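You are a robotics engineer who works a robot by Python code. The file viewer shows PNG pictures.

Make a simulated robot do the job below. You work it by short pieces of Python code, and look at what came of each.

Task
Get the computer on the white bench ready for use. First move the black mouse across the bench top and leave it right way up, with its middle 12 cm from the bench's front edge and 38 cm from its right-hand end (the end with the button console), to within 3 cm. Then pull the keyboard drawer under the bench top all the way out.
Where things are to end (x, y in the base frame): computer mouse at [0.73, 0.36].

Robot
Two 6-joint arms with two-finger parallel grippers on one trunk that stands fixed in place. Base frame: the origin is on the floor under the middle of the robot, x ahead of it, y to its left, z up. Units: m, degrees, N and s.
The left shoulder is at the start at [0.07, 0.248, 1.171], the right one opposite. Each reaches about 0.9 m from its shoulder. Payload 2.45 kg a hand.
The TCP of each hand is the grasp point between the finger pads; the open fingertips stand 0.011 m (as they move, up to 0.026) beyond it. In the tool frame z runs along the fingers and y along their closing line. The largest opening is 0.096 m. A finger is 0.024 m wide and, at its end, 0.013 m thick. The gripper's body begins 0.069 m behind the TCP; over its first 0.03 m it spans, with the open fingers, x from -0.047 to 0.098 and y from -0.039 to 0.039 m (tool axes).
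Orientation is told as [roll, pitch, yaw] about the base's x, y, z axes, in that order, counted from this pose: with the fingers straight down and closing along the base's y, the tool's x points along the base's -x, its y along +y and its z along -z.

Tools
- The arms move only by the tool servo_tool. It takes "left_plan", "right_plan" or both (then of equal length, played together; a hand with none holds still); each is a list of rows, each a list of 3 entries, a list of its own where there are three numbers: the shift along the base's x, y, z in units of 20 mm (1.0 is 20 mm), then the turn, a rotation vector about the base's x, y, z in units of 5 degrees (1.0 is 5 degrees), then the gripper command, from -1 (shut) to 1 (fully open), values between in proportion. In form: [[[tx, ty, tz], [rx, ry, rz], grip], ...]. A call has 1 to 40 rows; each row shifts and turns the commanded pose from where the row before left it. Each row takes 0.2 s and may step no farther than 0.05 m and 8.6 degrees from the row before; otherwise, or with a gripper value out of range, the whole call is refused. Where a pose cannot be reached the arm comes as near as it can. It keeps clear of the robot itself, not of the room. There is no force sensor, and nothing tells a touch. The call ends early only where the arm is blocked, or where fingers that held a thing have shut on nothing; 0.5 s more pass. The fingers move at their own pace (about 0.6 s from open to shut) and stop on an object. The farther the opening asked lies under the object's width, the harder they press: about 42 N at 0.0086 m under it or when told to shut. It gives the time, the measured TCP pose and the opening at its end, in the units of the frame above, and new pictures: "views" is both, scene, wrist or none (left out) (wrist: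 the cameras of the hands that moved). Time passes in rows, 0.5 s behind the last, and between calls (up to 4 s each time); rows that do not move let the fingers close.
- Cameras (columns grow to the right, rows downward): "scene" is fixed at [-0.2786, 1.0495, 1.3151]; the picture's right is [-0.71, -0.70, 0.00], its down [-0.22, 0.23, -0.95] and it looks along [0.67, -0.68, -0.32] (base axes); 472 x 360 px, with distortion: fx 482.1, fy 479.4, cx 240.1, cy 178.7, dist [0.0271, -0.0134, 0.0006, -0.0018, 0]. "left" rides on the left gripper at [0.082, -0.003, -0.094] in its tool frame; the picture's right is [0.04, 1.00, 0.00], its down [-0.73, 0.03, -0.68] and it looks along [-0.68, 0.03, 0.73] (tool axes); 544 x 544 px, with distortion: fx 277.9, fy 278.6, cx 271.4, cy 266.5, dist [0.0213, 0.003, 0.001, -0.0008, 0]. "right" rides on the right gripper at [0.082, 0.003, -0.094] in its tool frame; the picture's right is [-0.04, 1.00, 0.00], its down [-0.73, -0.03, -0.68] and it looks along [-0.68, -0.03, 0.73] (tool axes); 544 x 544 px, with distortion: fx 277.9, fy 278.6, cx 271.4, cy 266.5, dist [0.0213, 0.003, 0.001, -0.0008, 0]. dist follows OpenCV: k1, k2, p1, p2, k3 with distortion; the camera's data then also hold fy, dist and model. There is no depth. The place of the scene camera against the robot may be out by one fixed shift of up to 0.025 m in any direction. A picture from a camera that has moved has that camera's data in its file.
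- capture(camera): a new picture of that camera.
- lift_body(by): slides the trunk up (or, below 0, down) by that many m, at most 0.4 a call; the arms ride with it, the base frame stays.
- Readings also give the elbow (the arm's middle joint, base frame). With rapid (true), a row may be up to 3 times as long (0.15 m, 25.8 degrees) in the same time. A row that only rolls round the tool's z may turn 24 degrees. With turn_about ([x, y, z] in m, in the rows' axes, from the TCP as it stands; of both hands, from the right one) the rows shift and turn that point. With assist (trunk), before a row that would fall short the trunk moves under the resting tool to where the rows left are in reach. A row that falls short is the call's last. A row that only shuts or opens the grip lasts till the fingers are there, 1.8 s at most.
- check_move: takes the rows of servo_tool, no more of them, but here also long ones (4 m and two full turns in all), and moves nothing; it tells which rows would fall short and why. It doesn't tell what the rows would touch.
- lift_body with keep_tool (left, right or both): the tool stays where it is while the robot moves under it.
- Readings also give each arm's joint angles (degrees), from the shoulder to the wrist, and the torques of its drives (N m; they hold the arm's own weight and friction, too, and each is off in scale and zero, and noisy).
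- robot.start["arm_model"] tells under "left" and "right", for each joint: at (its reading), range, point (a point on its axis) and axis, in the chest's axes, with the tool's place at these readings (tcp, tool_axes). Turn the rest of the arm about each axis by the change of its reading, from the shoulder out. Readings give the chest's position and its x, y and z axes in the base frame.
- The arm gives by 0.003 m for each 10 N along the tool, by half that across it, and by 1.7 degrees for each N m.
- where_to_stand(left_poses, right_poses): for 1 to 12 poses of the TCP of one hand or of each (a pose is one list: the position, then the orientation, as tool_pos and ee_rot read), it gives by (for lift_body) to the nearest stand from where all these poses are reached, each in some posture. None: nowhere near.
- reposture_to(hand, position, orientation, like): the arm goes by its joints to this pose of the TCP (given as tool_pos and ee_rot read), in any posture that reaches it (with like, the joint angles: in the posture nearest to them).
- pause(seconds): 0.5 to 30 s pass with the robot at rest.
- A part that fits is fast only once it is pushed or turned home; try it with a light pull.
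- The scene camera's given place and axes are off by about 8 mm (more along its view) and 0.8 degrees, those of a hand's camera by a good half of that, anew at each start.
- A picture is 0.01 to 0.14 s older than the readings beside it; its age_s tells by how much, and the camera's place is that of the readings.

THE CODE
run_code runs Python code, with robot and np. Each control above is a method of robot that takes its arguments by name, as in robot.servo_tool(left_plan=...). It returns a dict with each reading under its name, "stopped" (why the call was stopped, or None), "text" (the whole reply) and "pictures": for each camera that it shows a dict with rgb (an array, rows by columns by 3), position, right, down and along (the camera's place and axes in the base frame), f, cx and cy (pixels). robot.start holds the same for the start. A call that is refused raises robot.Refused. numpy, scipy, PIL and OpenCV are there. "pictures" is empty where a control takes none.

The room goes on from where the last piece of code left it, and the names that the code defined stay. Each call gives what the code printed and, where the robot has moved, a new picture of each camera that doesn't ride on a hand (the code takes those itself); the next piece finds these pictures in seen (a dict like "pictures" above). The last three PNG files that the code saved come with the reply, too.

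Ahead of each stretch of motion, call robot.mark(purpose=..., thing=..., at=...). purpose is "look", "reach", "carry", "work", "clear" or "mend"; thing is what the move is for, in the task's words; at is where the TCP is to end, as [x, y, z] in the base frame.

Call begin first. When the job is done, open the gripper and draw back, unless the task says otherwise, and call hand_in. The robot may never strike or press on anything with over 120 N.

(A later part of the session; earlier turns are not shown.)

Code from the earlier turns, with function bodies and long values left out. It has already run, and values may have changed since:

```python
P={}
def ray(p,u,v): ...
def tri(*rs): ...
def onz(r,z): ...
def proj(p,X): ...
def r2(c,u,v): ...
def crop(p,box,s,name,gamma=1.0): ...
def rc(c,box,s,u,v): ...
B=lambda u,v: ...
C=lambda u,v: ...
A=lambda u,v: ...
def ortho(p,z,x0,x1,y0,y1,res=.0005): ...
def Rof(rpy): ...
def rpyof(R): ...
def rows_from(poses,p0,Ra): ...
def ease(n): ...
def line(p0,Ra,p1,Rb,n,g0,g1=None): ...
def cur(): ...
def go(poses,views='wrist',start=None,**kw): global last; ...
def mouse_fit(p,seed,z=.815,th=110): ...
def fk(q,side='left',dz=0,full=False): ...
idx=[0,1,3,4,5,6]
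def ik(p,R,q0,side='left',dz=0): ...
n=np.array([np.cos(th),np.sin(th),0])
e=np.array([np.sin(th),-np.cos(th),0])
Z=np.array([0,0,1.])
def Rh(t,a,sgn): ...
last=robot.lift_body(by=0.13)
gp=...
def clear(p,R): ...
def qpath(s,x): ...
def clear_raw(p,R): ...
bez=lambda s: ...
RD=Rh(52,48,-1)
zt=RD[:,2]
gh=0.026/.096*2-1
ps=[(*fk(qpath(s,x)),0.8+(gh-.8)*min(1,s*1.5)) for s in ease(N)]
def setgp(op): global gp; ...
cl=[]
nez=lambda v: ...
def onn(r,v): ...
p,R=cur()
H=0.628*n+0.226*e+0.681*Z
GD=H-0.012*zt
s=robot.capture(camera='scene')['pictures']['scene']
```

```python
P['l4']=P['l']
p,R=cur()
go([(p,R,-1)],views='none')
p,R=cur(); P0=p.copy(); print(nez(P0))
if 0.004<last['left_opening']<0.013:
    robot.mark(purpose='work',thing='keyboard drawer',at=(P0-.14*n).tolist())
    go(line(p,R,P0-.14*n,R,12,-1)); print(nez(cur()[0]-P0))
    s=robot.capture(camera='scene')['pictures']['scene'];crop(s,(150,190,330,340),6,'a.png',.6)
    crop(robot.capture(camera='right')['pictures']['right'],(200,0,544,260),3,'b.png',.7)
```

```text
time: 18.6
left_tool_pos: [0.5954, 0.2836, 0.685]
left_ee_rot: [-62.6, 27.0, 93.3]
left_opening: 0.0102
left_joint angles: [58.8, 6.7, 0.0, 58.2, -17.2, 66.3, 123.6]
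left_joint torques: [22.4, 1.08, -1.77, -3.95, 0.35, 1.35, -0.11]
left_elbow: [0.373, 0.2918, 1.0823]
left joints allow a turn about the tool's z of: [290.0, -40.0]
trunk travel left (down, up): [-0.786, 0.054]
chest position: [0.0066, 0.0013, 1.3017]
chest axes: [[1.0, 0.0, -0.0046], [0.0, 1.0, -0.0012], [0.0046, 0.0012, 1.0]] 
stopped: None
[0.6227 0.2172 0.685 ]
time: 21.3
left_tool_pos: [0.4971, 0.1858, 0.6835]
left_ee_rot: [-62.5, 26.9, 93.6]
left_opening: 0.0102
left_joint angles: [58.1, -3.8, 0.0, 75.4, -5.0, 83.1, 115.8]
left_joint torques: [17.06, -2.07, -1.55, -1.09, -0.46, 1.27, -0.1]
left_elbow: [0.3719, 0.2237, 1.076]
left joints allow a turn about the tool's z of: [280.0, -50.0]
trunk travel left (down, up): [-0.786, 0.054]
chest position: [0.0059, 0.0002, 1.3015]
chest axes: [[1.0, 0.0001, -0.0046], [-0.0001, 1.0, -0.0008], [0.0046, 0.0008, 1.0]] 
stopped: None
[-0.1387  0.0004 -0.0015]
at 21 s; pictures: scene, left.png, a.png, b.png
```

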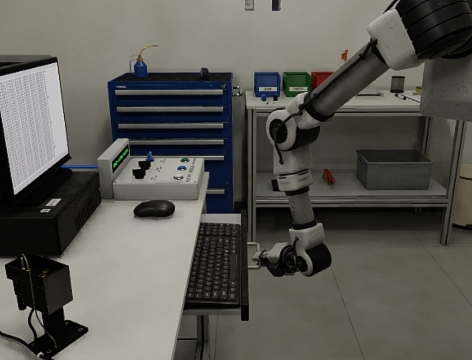

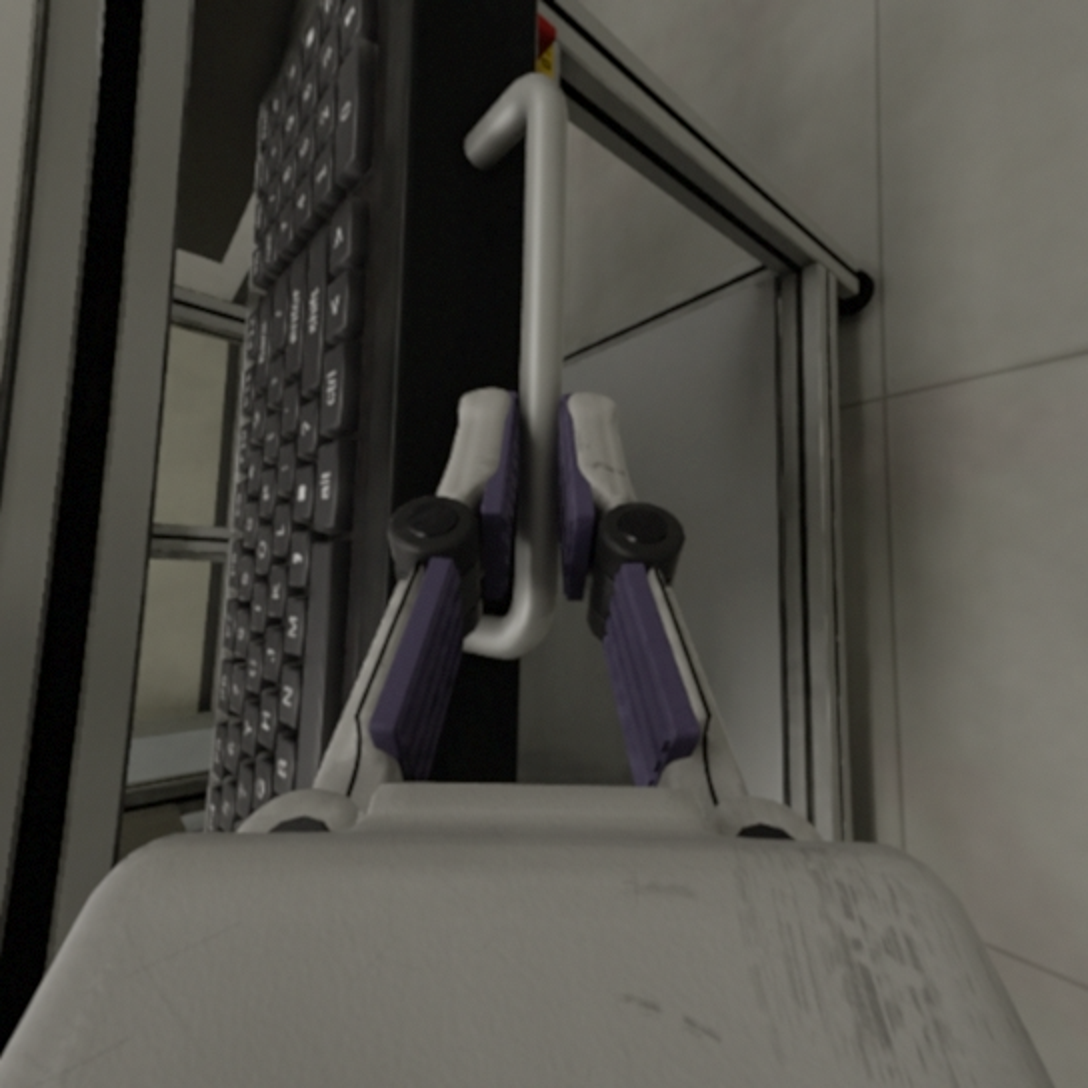

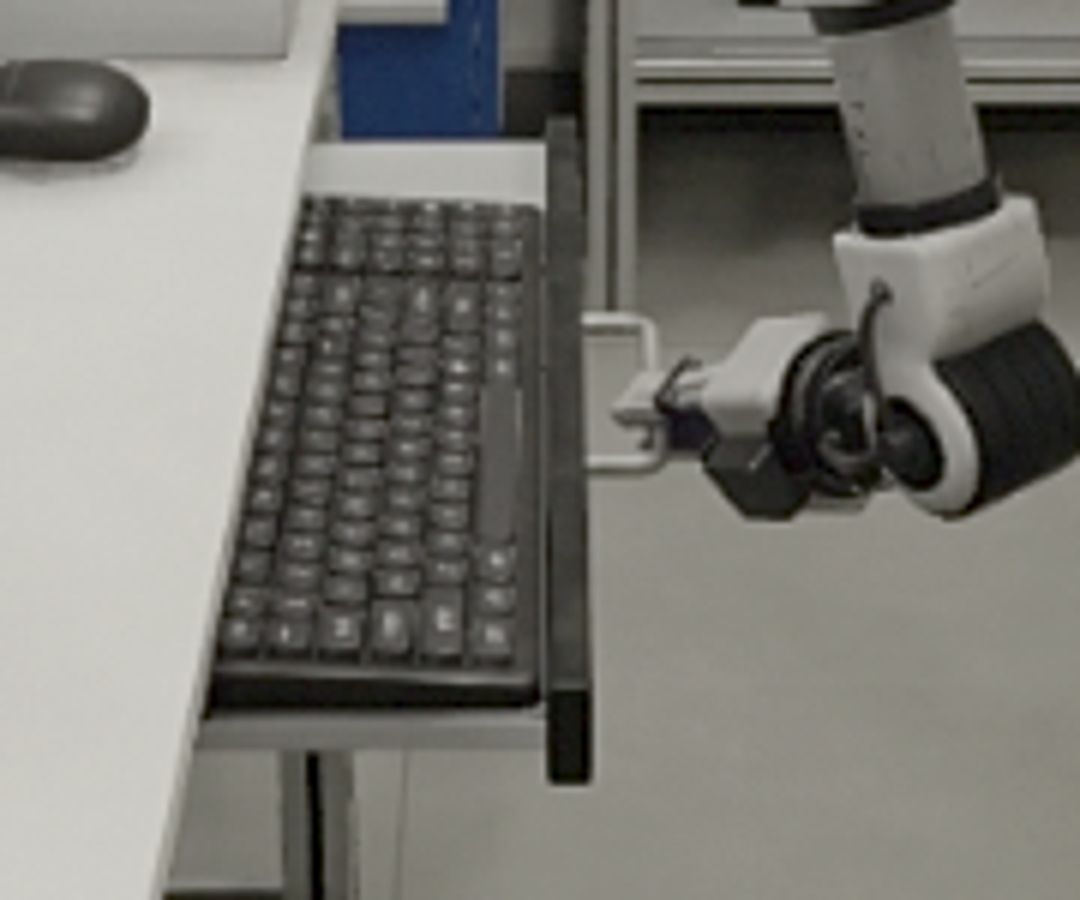

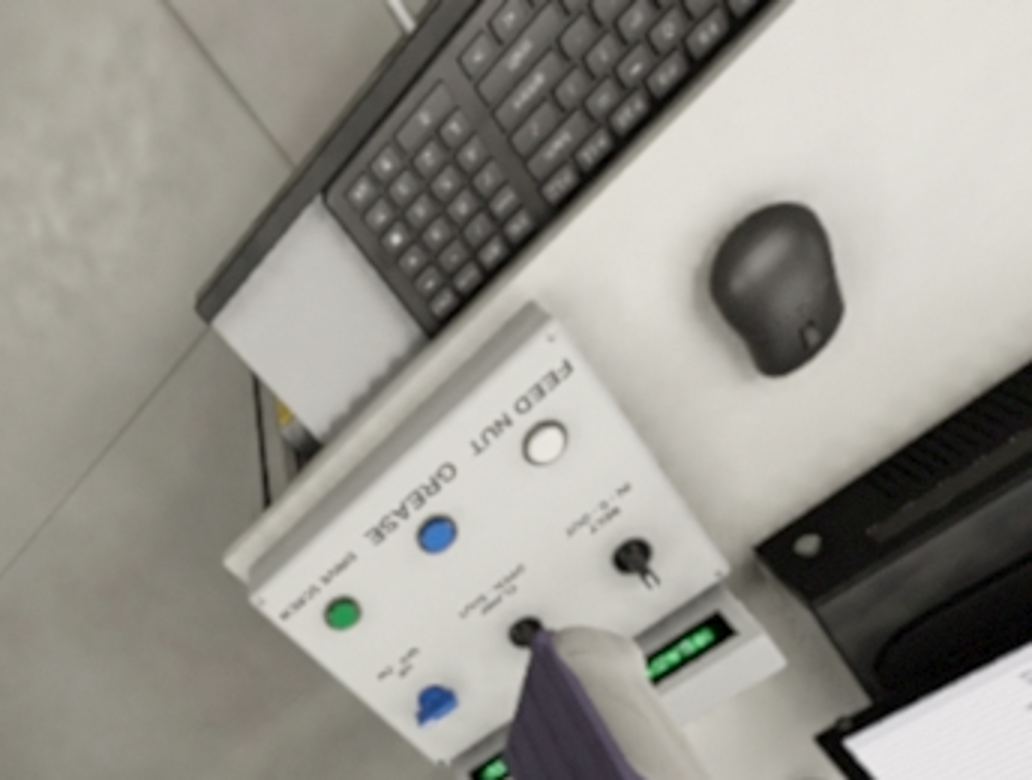

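```python
def one(r,v):
    o,d=r;return o+d*(v-o@e)/(d@e)
for uv in [(222,262),(177,250),(255,192)]: print(nez(one(r2('l',*uv),.515)))
def jac(q):
    J=np.zeros((3,7));a=fk(q)[0]
    for i in idx:
        d=np.array(q,float);d[i]+=.01;J[:,i]=(fk(d)[0]-a)/np.radians(.01)
    return J
print('torque per 10 N pull',(jac(last['left_joint angles']).T@(-10*n)).round(2))
p,R=cur()
print(robot.check_move(left_plan=rows_from([(P0-d*n,R,-1) for d in (.2,.25,.28,.29,.3,.31,.32)],p,R))['text'])
```

```text
[1.0123 0.515  0.6761]
[1.0193 0.515  0.7126]
[0.8772 0.515  0.675 ]
torque per 10 N pull [-4.37 -5.2   0.    2.65 -1.63 -0.6  -0.  ]
left hand would fall short: row 6, 7 (row 6: the arm would meet the robot's body; short by 0.01 m and 0.0 degrees; no clear posture reaches the last pose from here; it does with the tool turned by [-7.0, -6.0, -12.0] degrees about the base axes; with assist the robot looks for a place from which the rows are in reach)
at 21 s; pictures: scene
```

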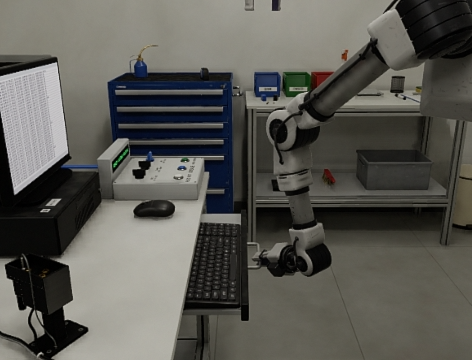

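```python
robot.mark(purpose='work',thing='keyboard drawer',at=(P0-.26*n).tolist())
def pull(d,k):
    global last
    a=cur()[0]; w=np.diff(np.r_[0,ease(k)])
    last=robot.servo_tool(left_plan=[[(-n*d*f/.02).tolist(),[0,0,0],-1] for f in w])
    b=cur()[0]; tq=last['left_joint torques']
    print(nez(b-P0),'step',round((a-b)@n,4),tq,last['left_opening'],last['left_ee_rot'],last['stopped'])
    return (a-b)@n<d-.003 or last['stopped'] or tq[1]<-9 or tq[4]<-2.7
hit=pull(.05,6)
while not hit and (P0-cur()[0])@n<.283:
    hit=pull(.014,2)
P['l']=robot.capture(camera='left')['pictures']['left']; crop(P['l'],(0,0,544,544),2,'left.png',.8)
s=robot.capture(camera='scene')['pictures']['scene'];crop(s,(150,190,390,350),5,'a.png',.6)
```

```text
[-0.1886  0.0002 -0.0007] step 0.0499 [16.65, -3.79, -1.32, 0.66, -0.41, 1.68, -0.16] 0.0102 [-62.6, 26.9, 93.8] None
[-0.2036  0.0013 -0.0006] step 0.015 [16.59, -4.28, -1.71, 0.45, -0.4, 1.61, -0.1] 0.0102 [-62.6, 26.9, 93.6] None
[-0.2181  0.002  -0.0007] step 0.0145 [16.11, -3.84, -1.93, 0.68, -0.61, 1.38, -0.14] 0.0102 [-62.5, 26.9, 93.8] None
[-0.2312  0.0022 -0.0006] step 0.0132 [16.12, -5.3, -1.87, 0.91, -0.5, 1.51, -0.11] 0.0102 [-62.5, 26.9, 93.8] None
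[-0.2403  0.0016  0.0004] step 0.0091 [10.39, -11.35, -1.45, 2.97, -2.21, 1.08, -0.11] 0.0102 [-62.5, 26.7, 94.1] None
at 26 s; pictures: scene, left.png, a.png
```

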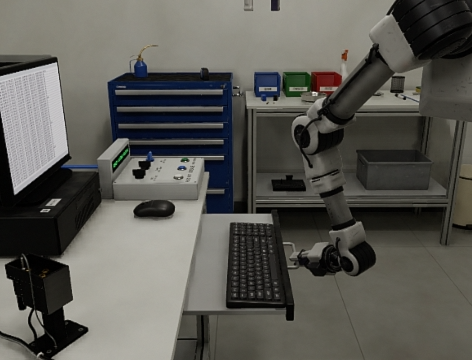

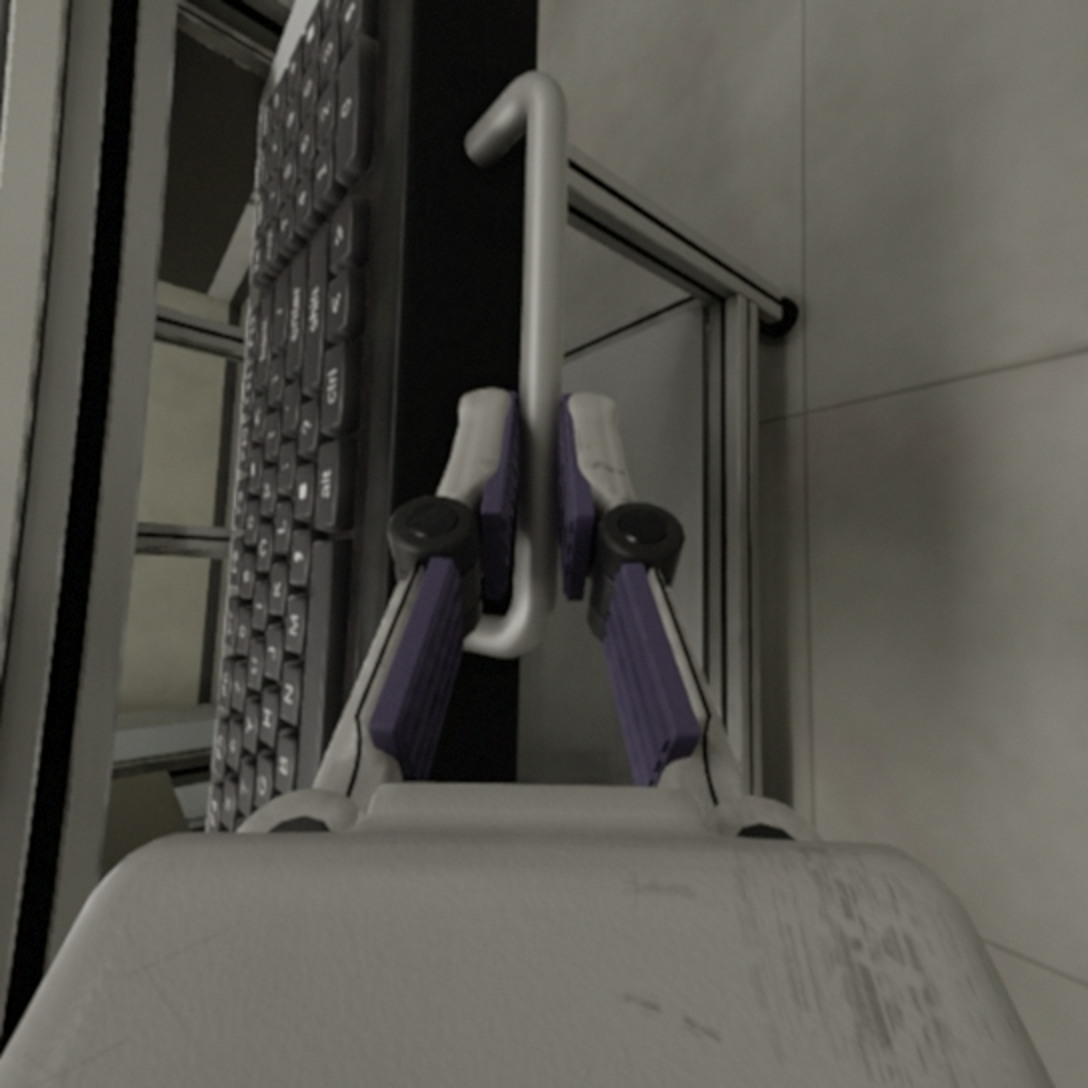

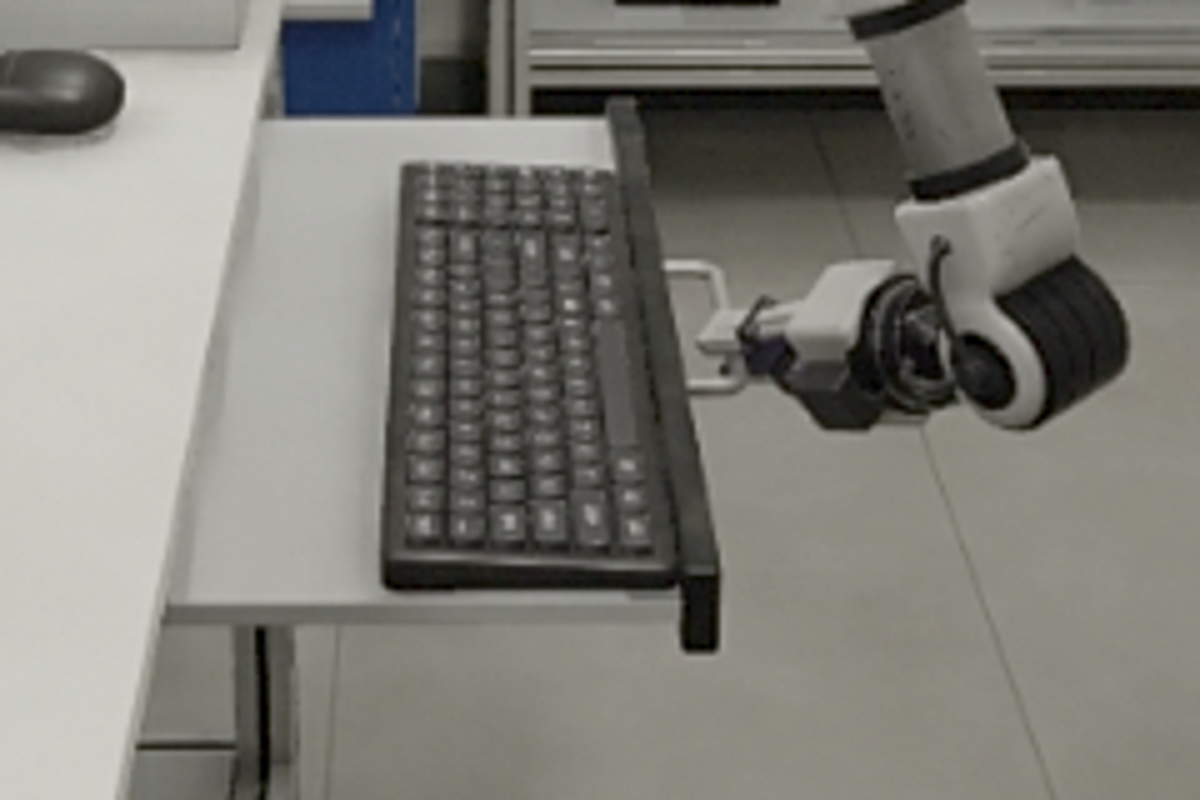

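```python
robot.mark(purpose='work',thing='keyboard drawer',at=(P0-.241*n).tolist())
pull(.006,2)
```

```text
[-0.2406  0.0017  0.0003] step 0.0002 [5.59, -18.54, -1.59, 4.86, -4.8, 0.43, -0.22] 0.0102 [-62.7, 26.5, 94.4] None
at 27 s; pictures: scene
```

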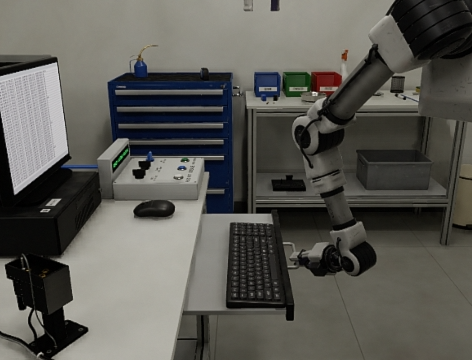

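```python
p,R=cur()
g2=0.034/.096*2-1
END=p-0.085*zt+0.02*Z
ps=[(p,R,g2)]
for s_ in ease(7):
    ps.append((p-0.085*zt*s_+0.02*Z*s_**3,R,g2+(1-g2)*max(0,(s_-.45)/.55)))
ps=[(a,b,min(1,g)) for a,b,g in ps]
tx=robot.check_move(left_plan=rows_from(ps,p,R))['text'];print(tx)
if 'every row' in tx:
    robot.mark(purpose='clear',thing='keyboard drawer',at=(END-.01*n).tolist())
    go(ps)
    s=robot.capture(camera='scene')['pictures']['scene'];crop(s,(150,190,390,350),5,'a.png',.6)
    P['r']=robot.capture(camera='right')['pictures']['right'];crop(P['r'],(0,0,544,544),2,'b.png',.8)
    uv=proj(P['r'],[.73,.358,.82])[0]; mouse_fit(P['r'],(float(uv[0]),float(uv[1])))
```

```text
every row is in reach
time: 29.7
left_tool_pos: [0.3401, 0.1187, 0.7401]
left_ee_rot: [-62.4, 26.8, 93.4]
left_opening: 0.0955
left_joint angles: [55.2, -16.0, 0.0, 100.0, 7.1, 110.1, 115.3]
left_joint torques: [13.2, -3.28, -2.07, 2.33, 0.0, 1.09, -0.18]
left_elbow: [0.3486, 0.1459, 1.0716]
left joints allow a turn about the tool's z of: [280.0, -50.0]
trunk travel left (down, up): [-0.786, 0.054]
chest position: [0.0053, 0.0004, 1.3014]
chest axes: [[1.0, 0.0, -0.0038], [0.0, 1.0, -0.0004], [0.0038, 0.0004, 1.0]] 
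stopped: None
mid [0.726799   0.36037229] ang 45.3601125021676 L 0.11154097985802036 W 0.06621419997363462 centroid 726.4351748347633 359.5541214761536
[(np.float64(-0.04), np.float64(0.0559)), (np.float64(-0.03), np.float64(0.0638)), (np.float64(-0.02), np.float64(0.0647)), (np.float64(-0.01), np.float64(0.0625)), (np.float64(0.0), np.float64(0.0634)), (np.float64(0.01), np.float64(0.0614)), (np.float64(0.02), np.float64(0.0567)), (np.float64(0.03), np.float64(0.0539)), (np.float64(0.04), np.float64(0.0517))]
at 30 s; pictures: scene, left.png, a.png, b.png
```

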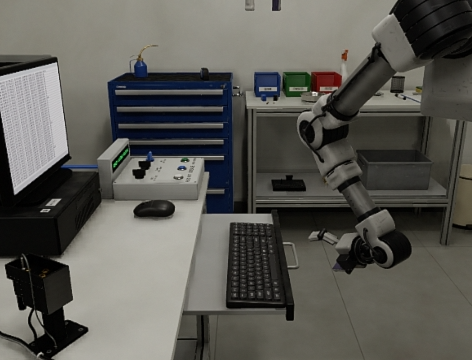

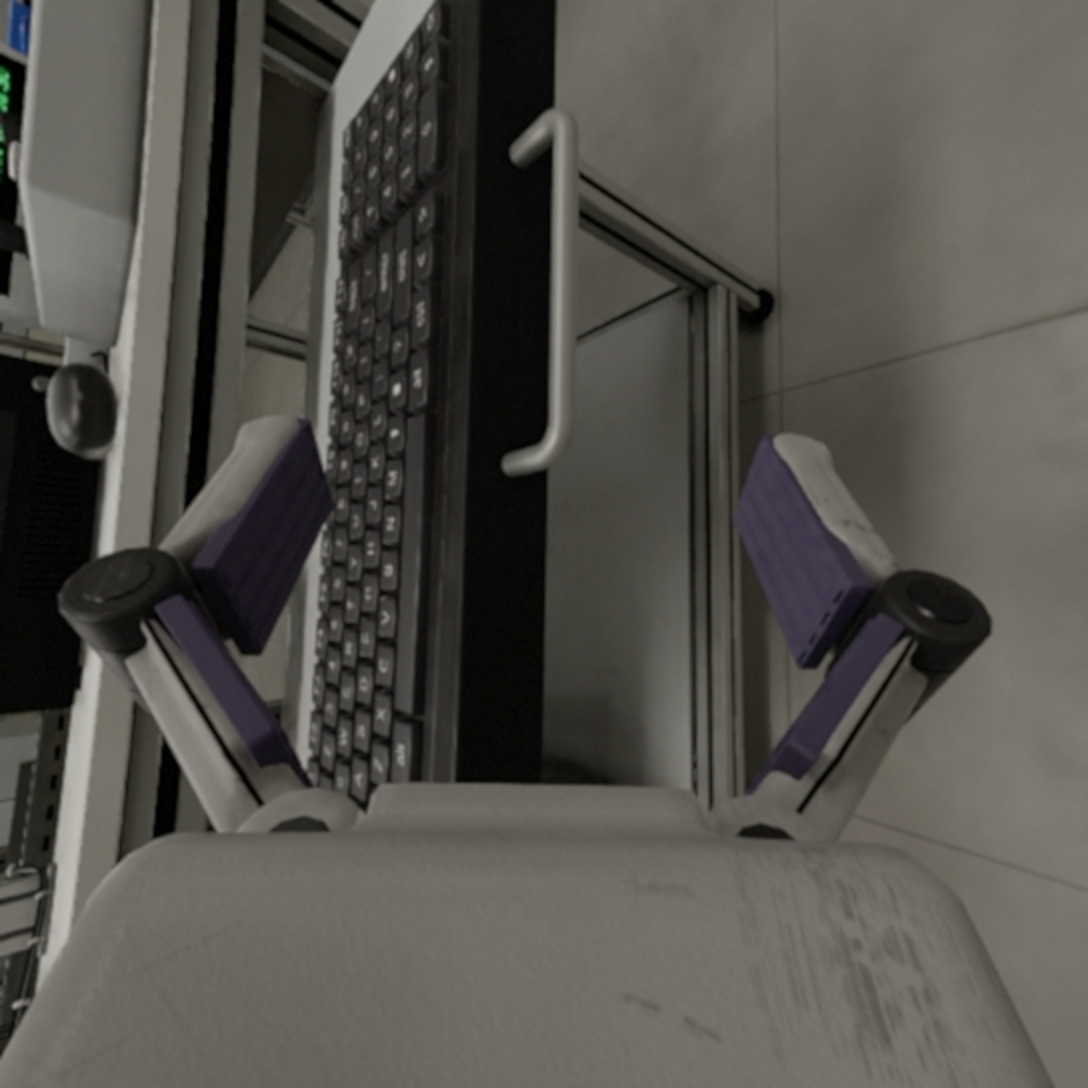

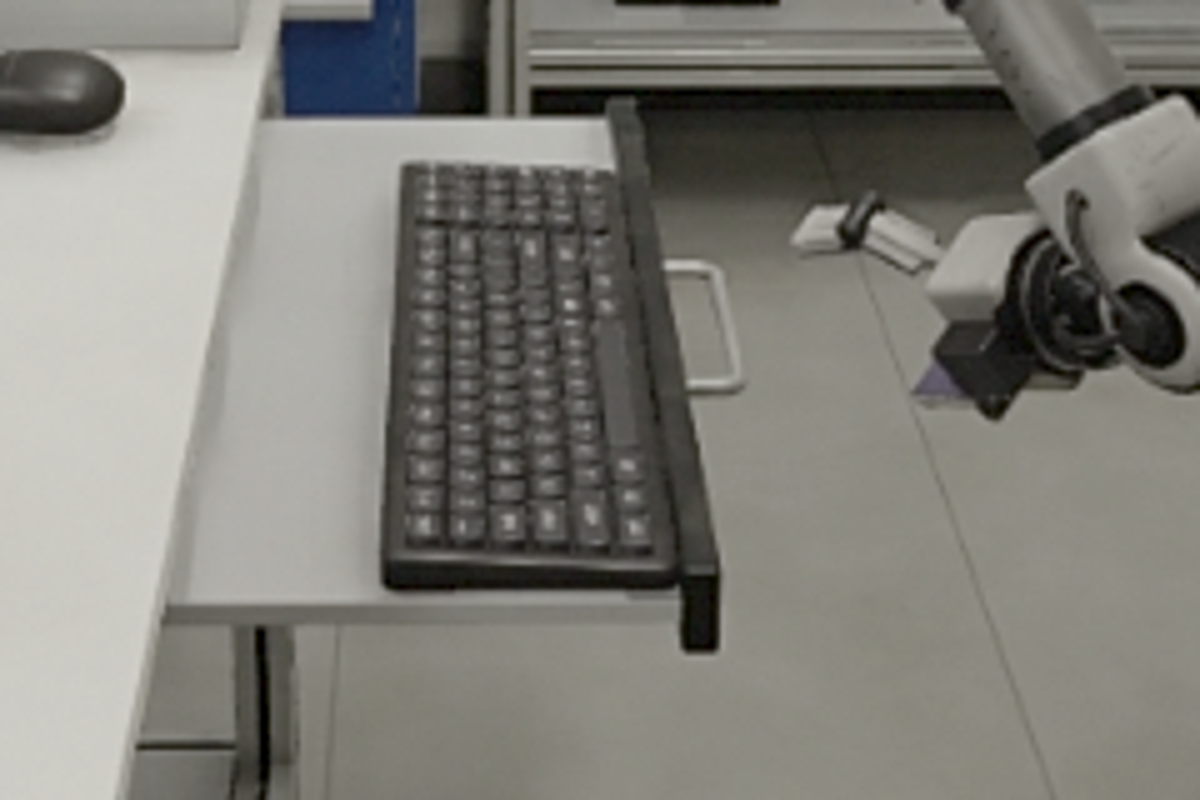

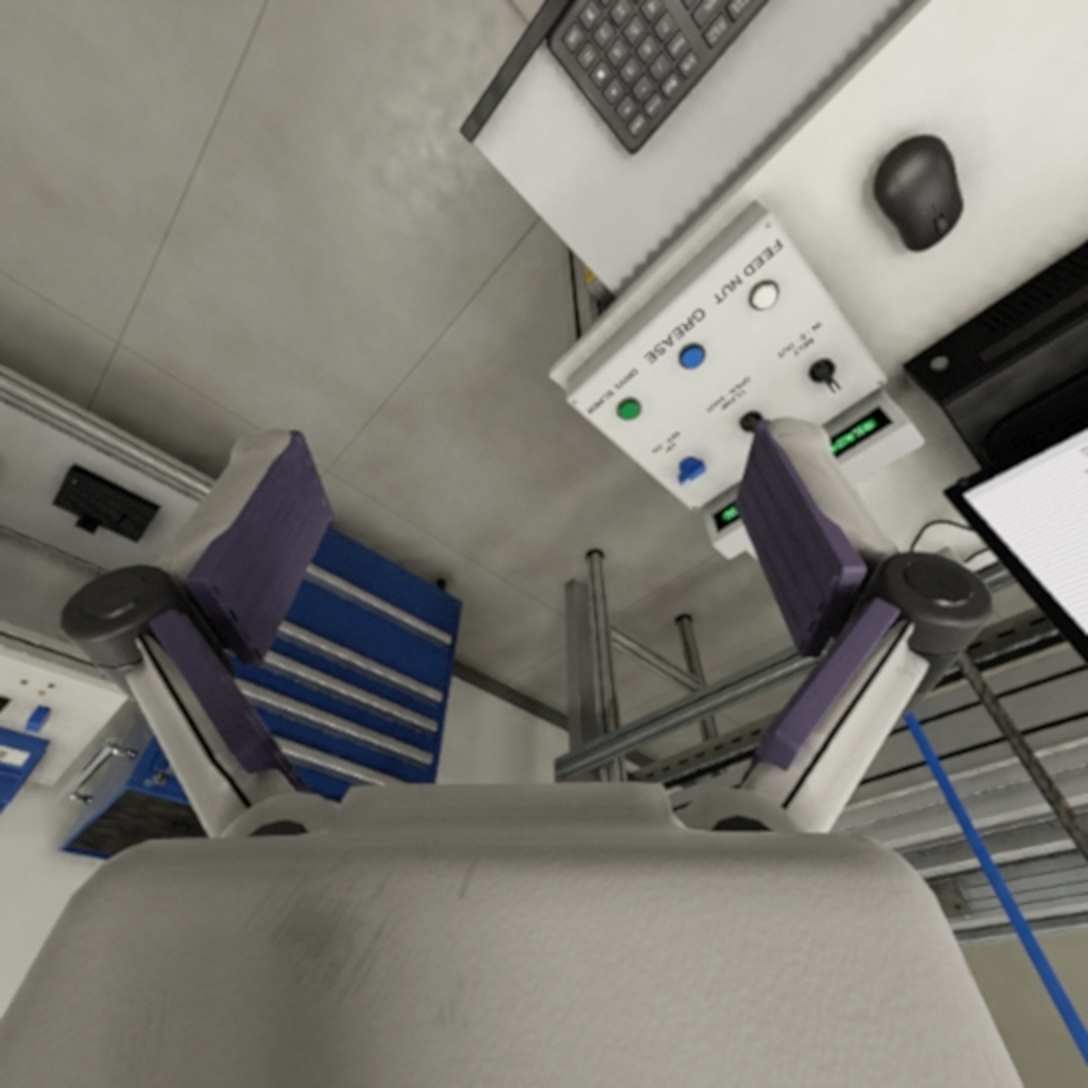

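Request:
hand_in()

```text
Handed in.
```

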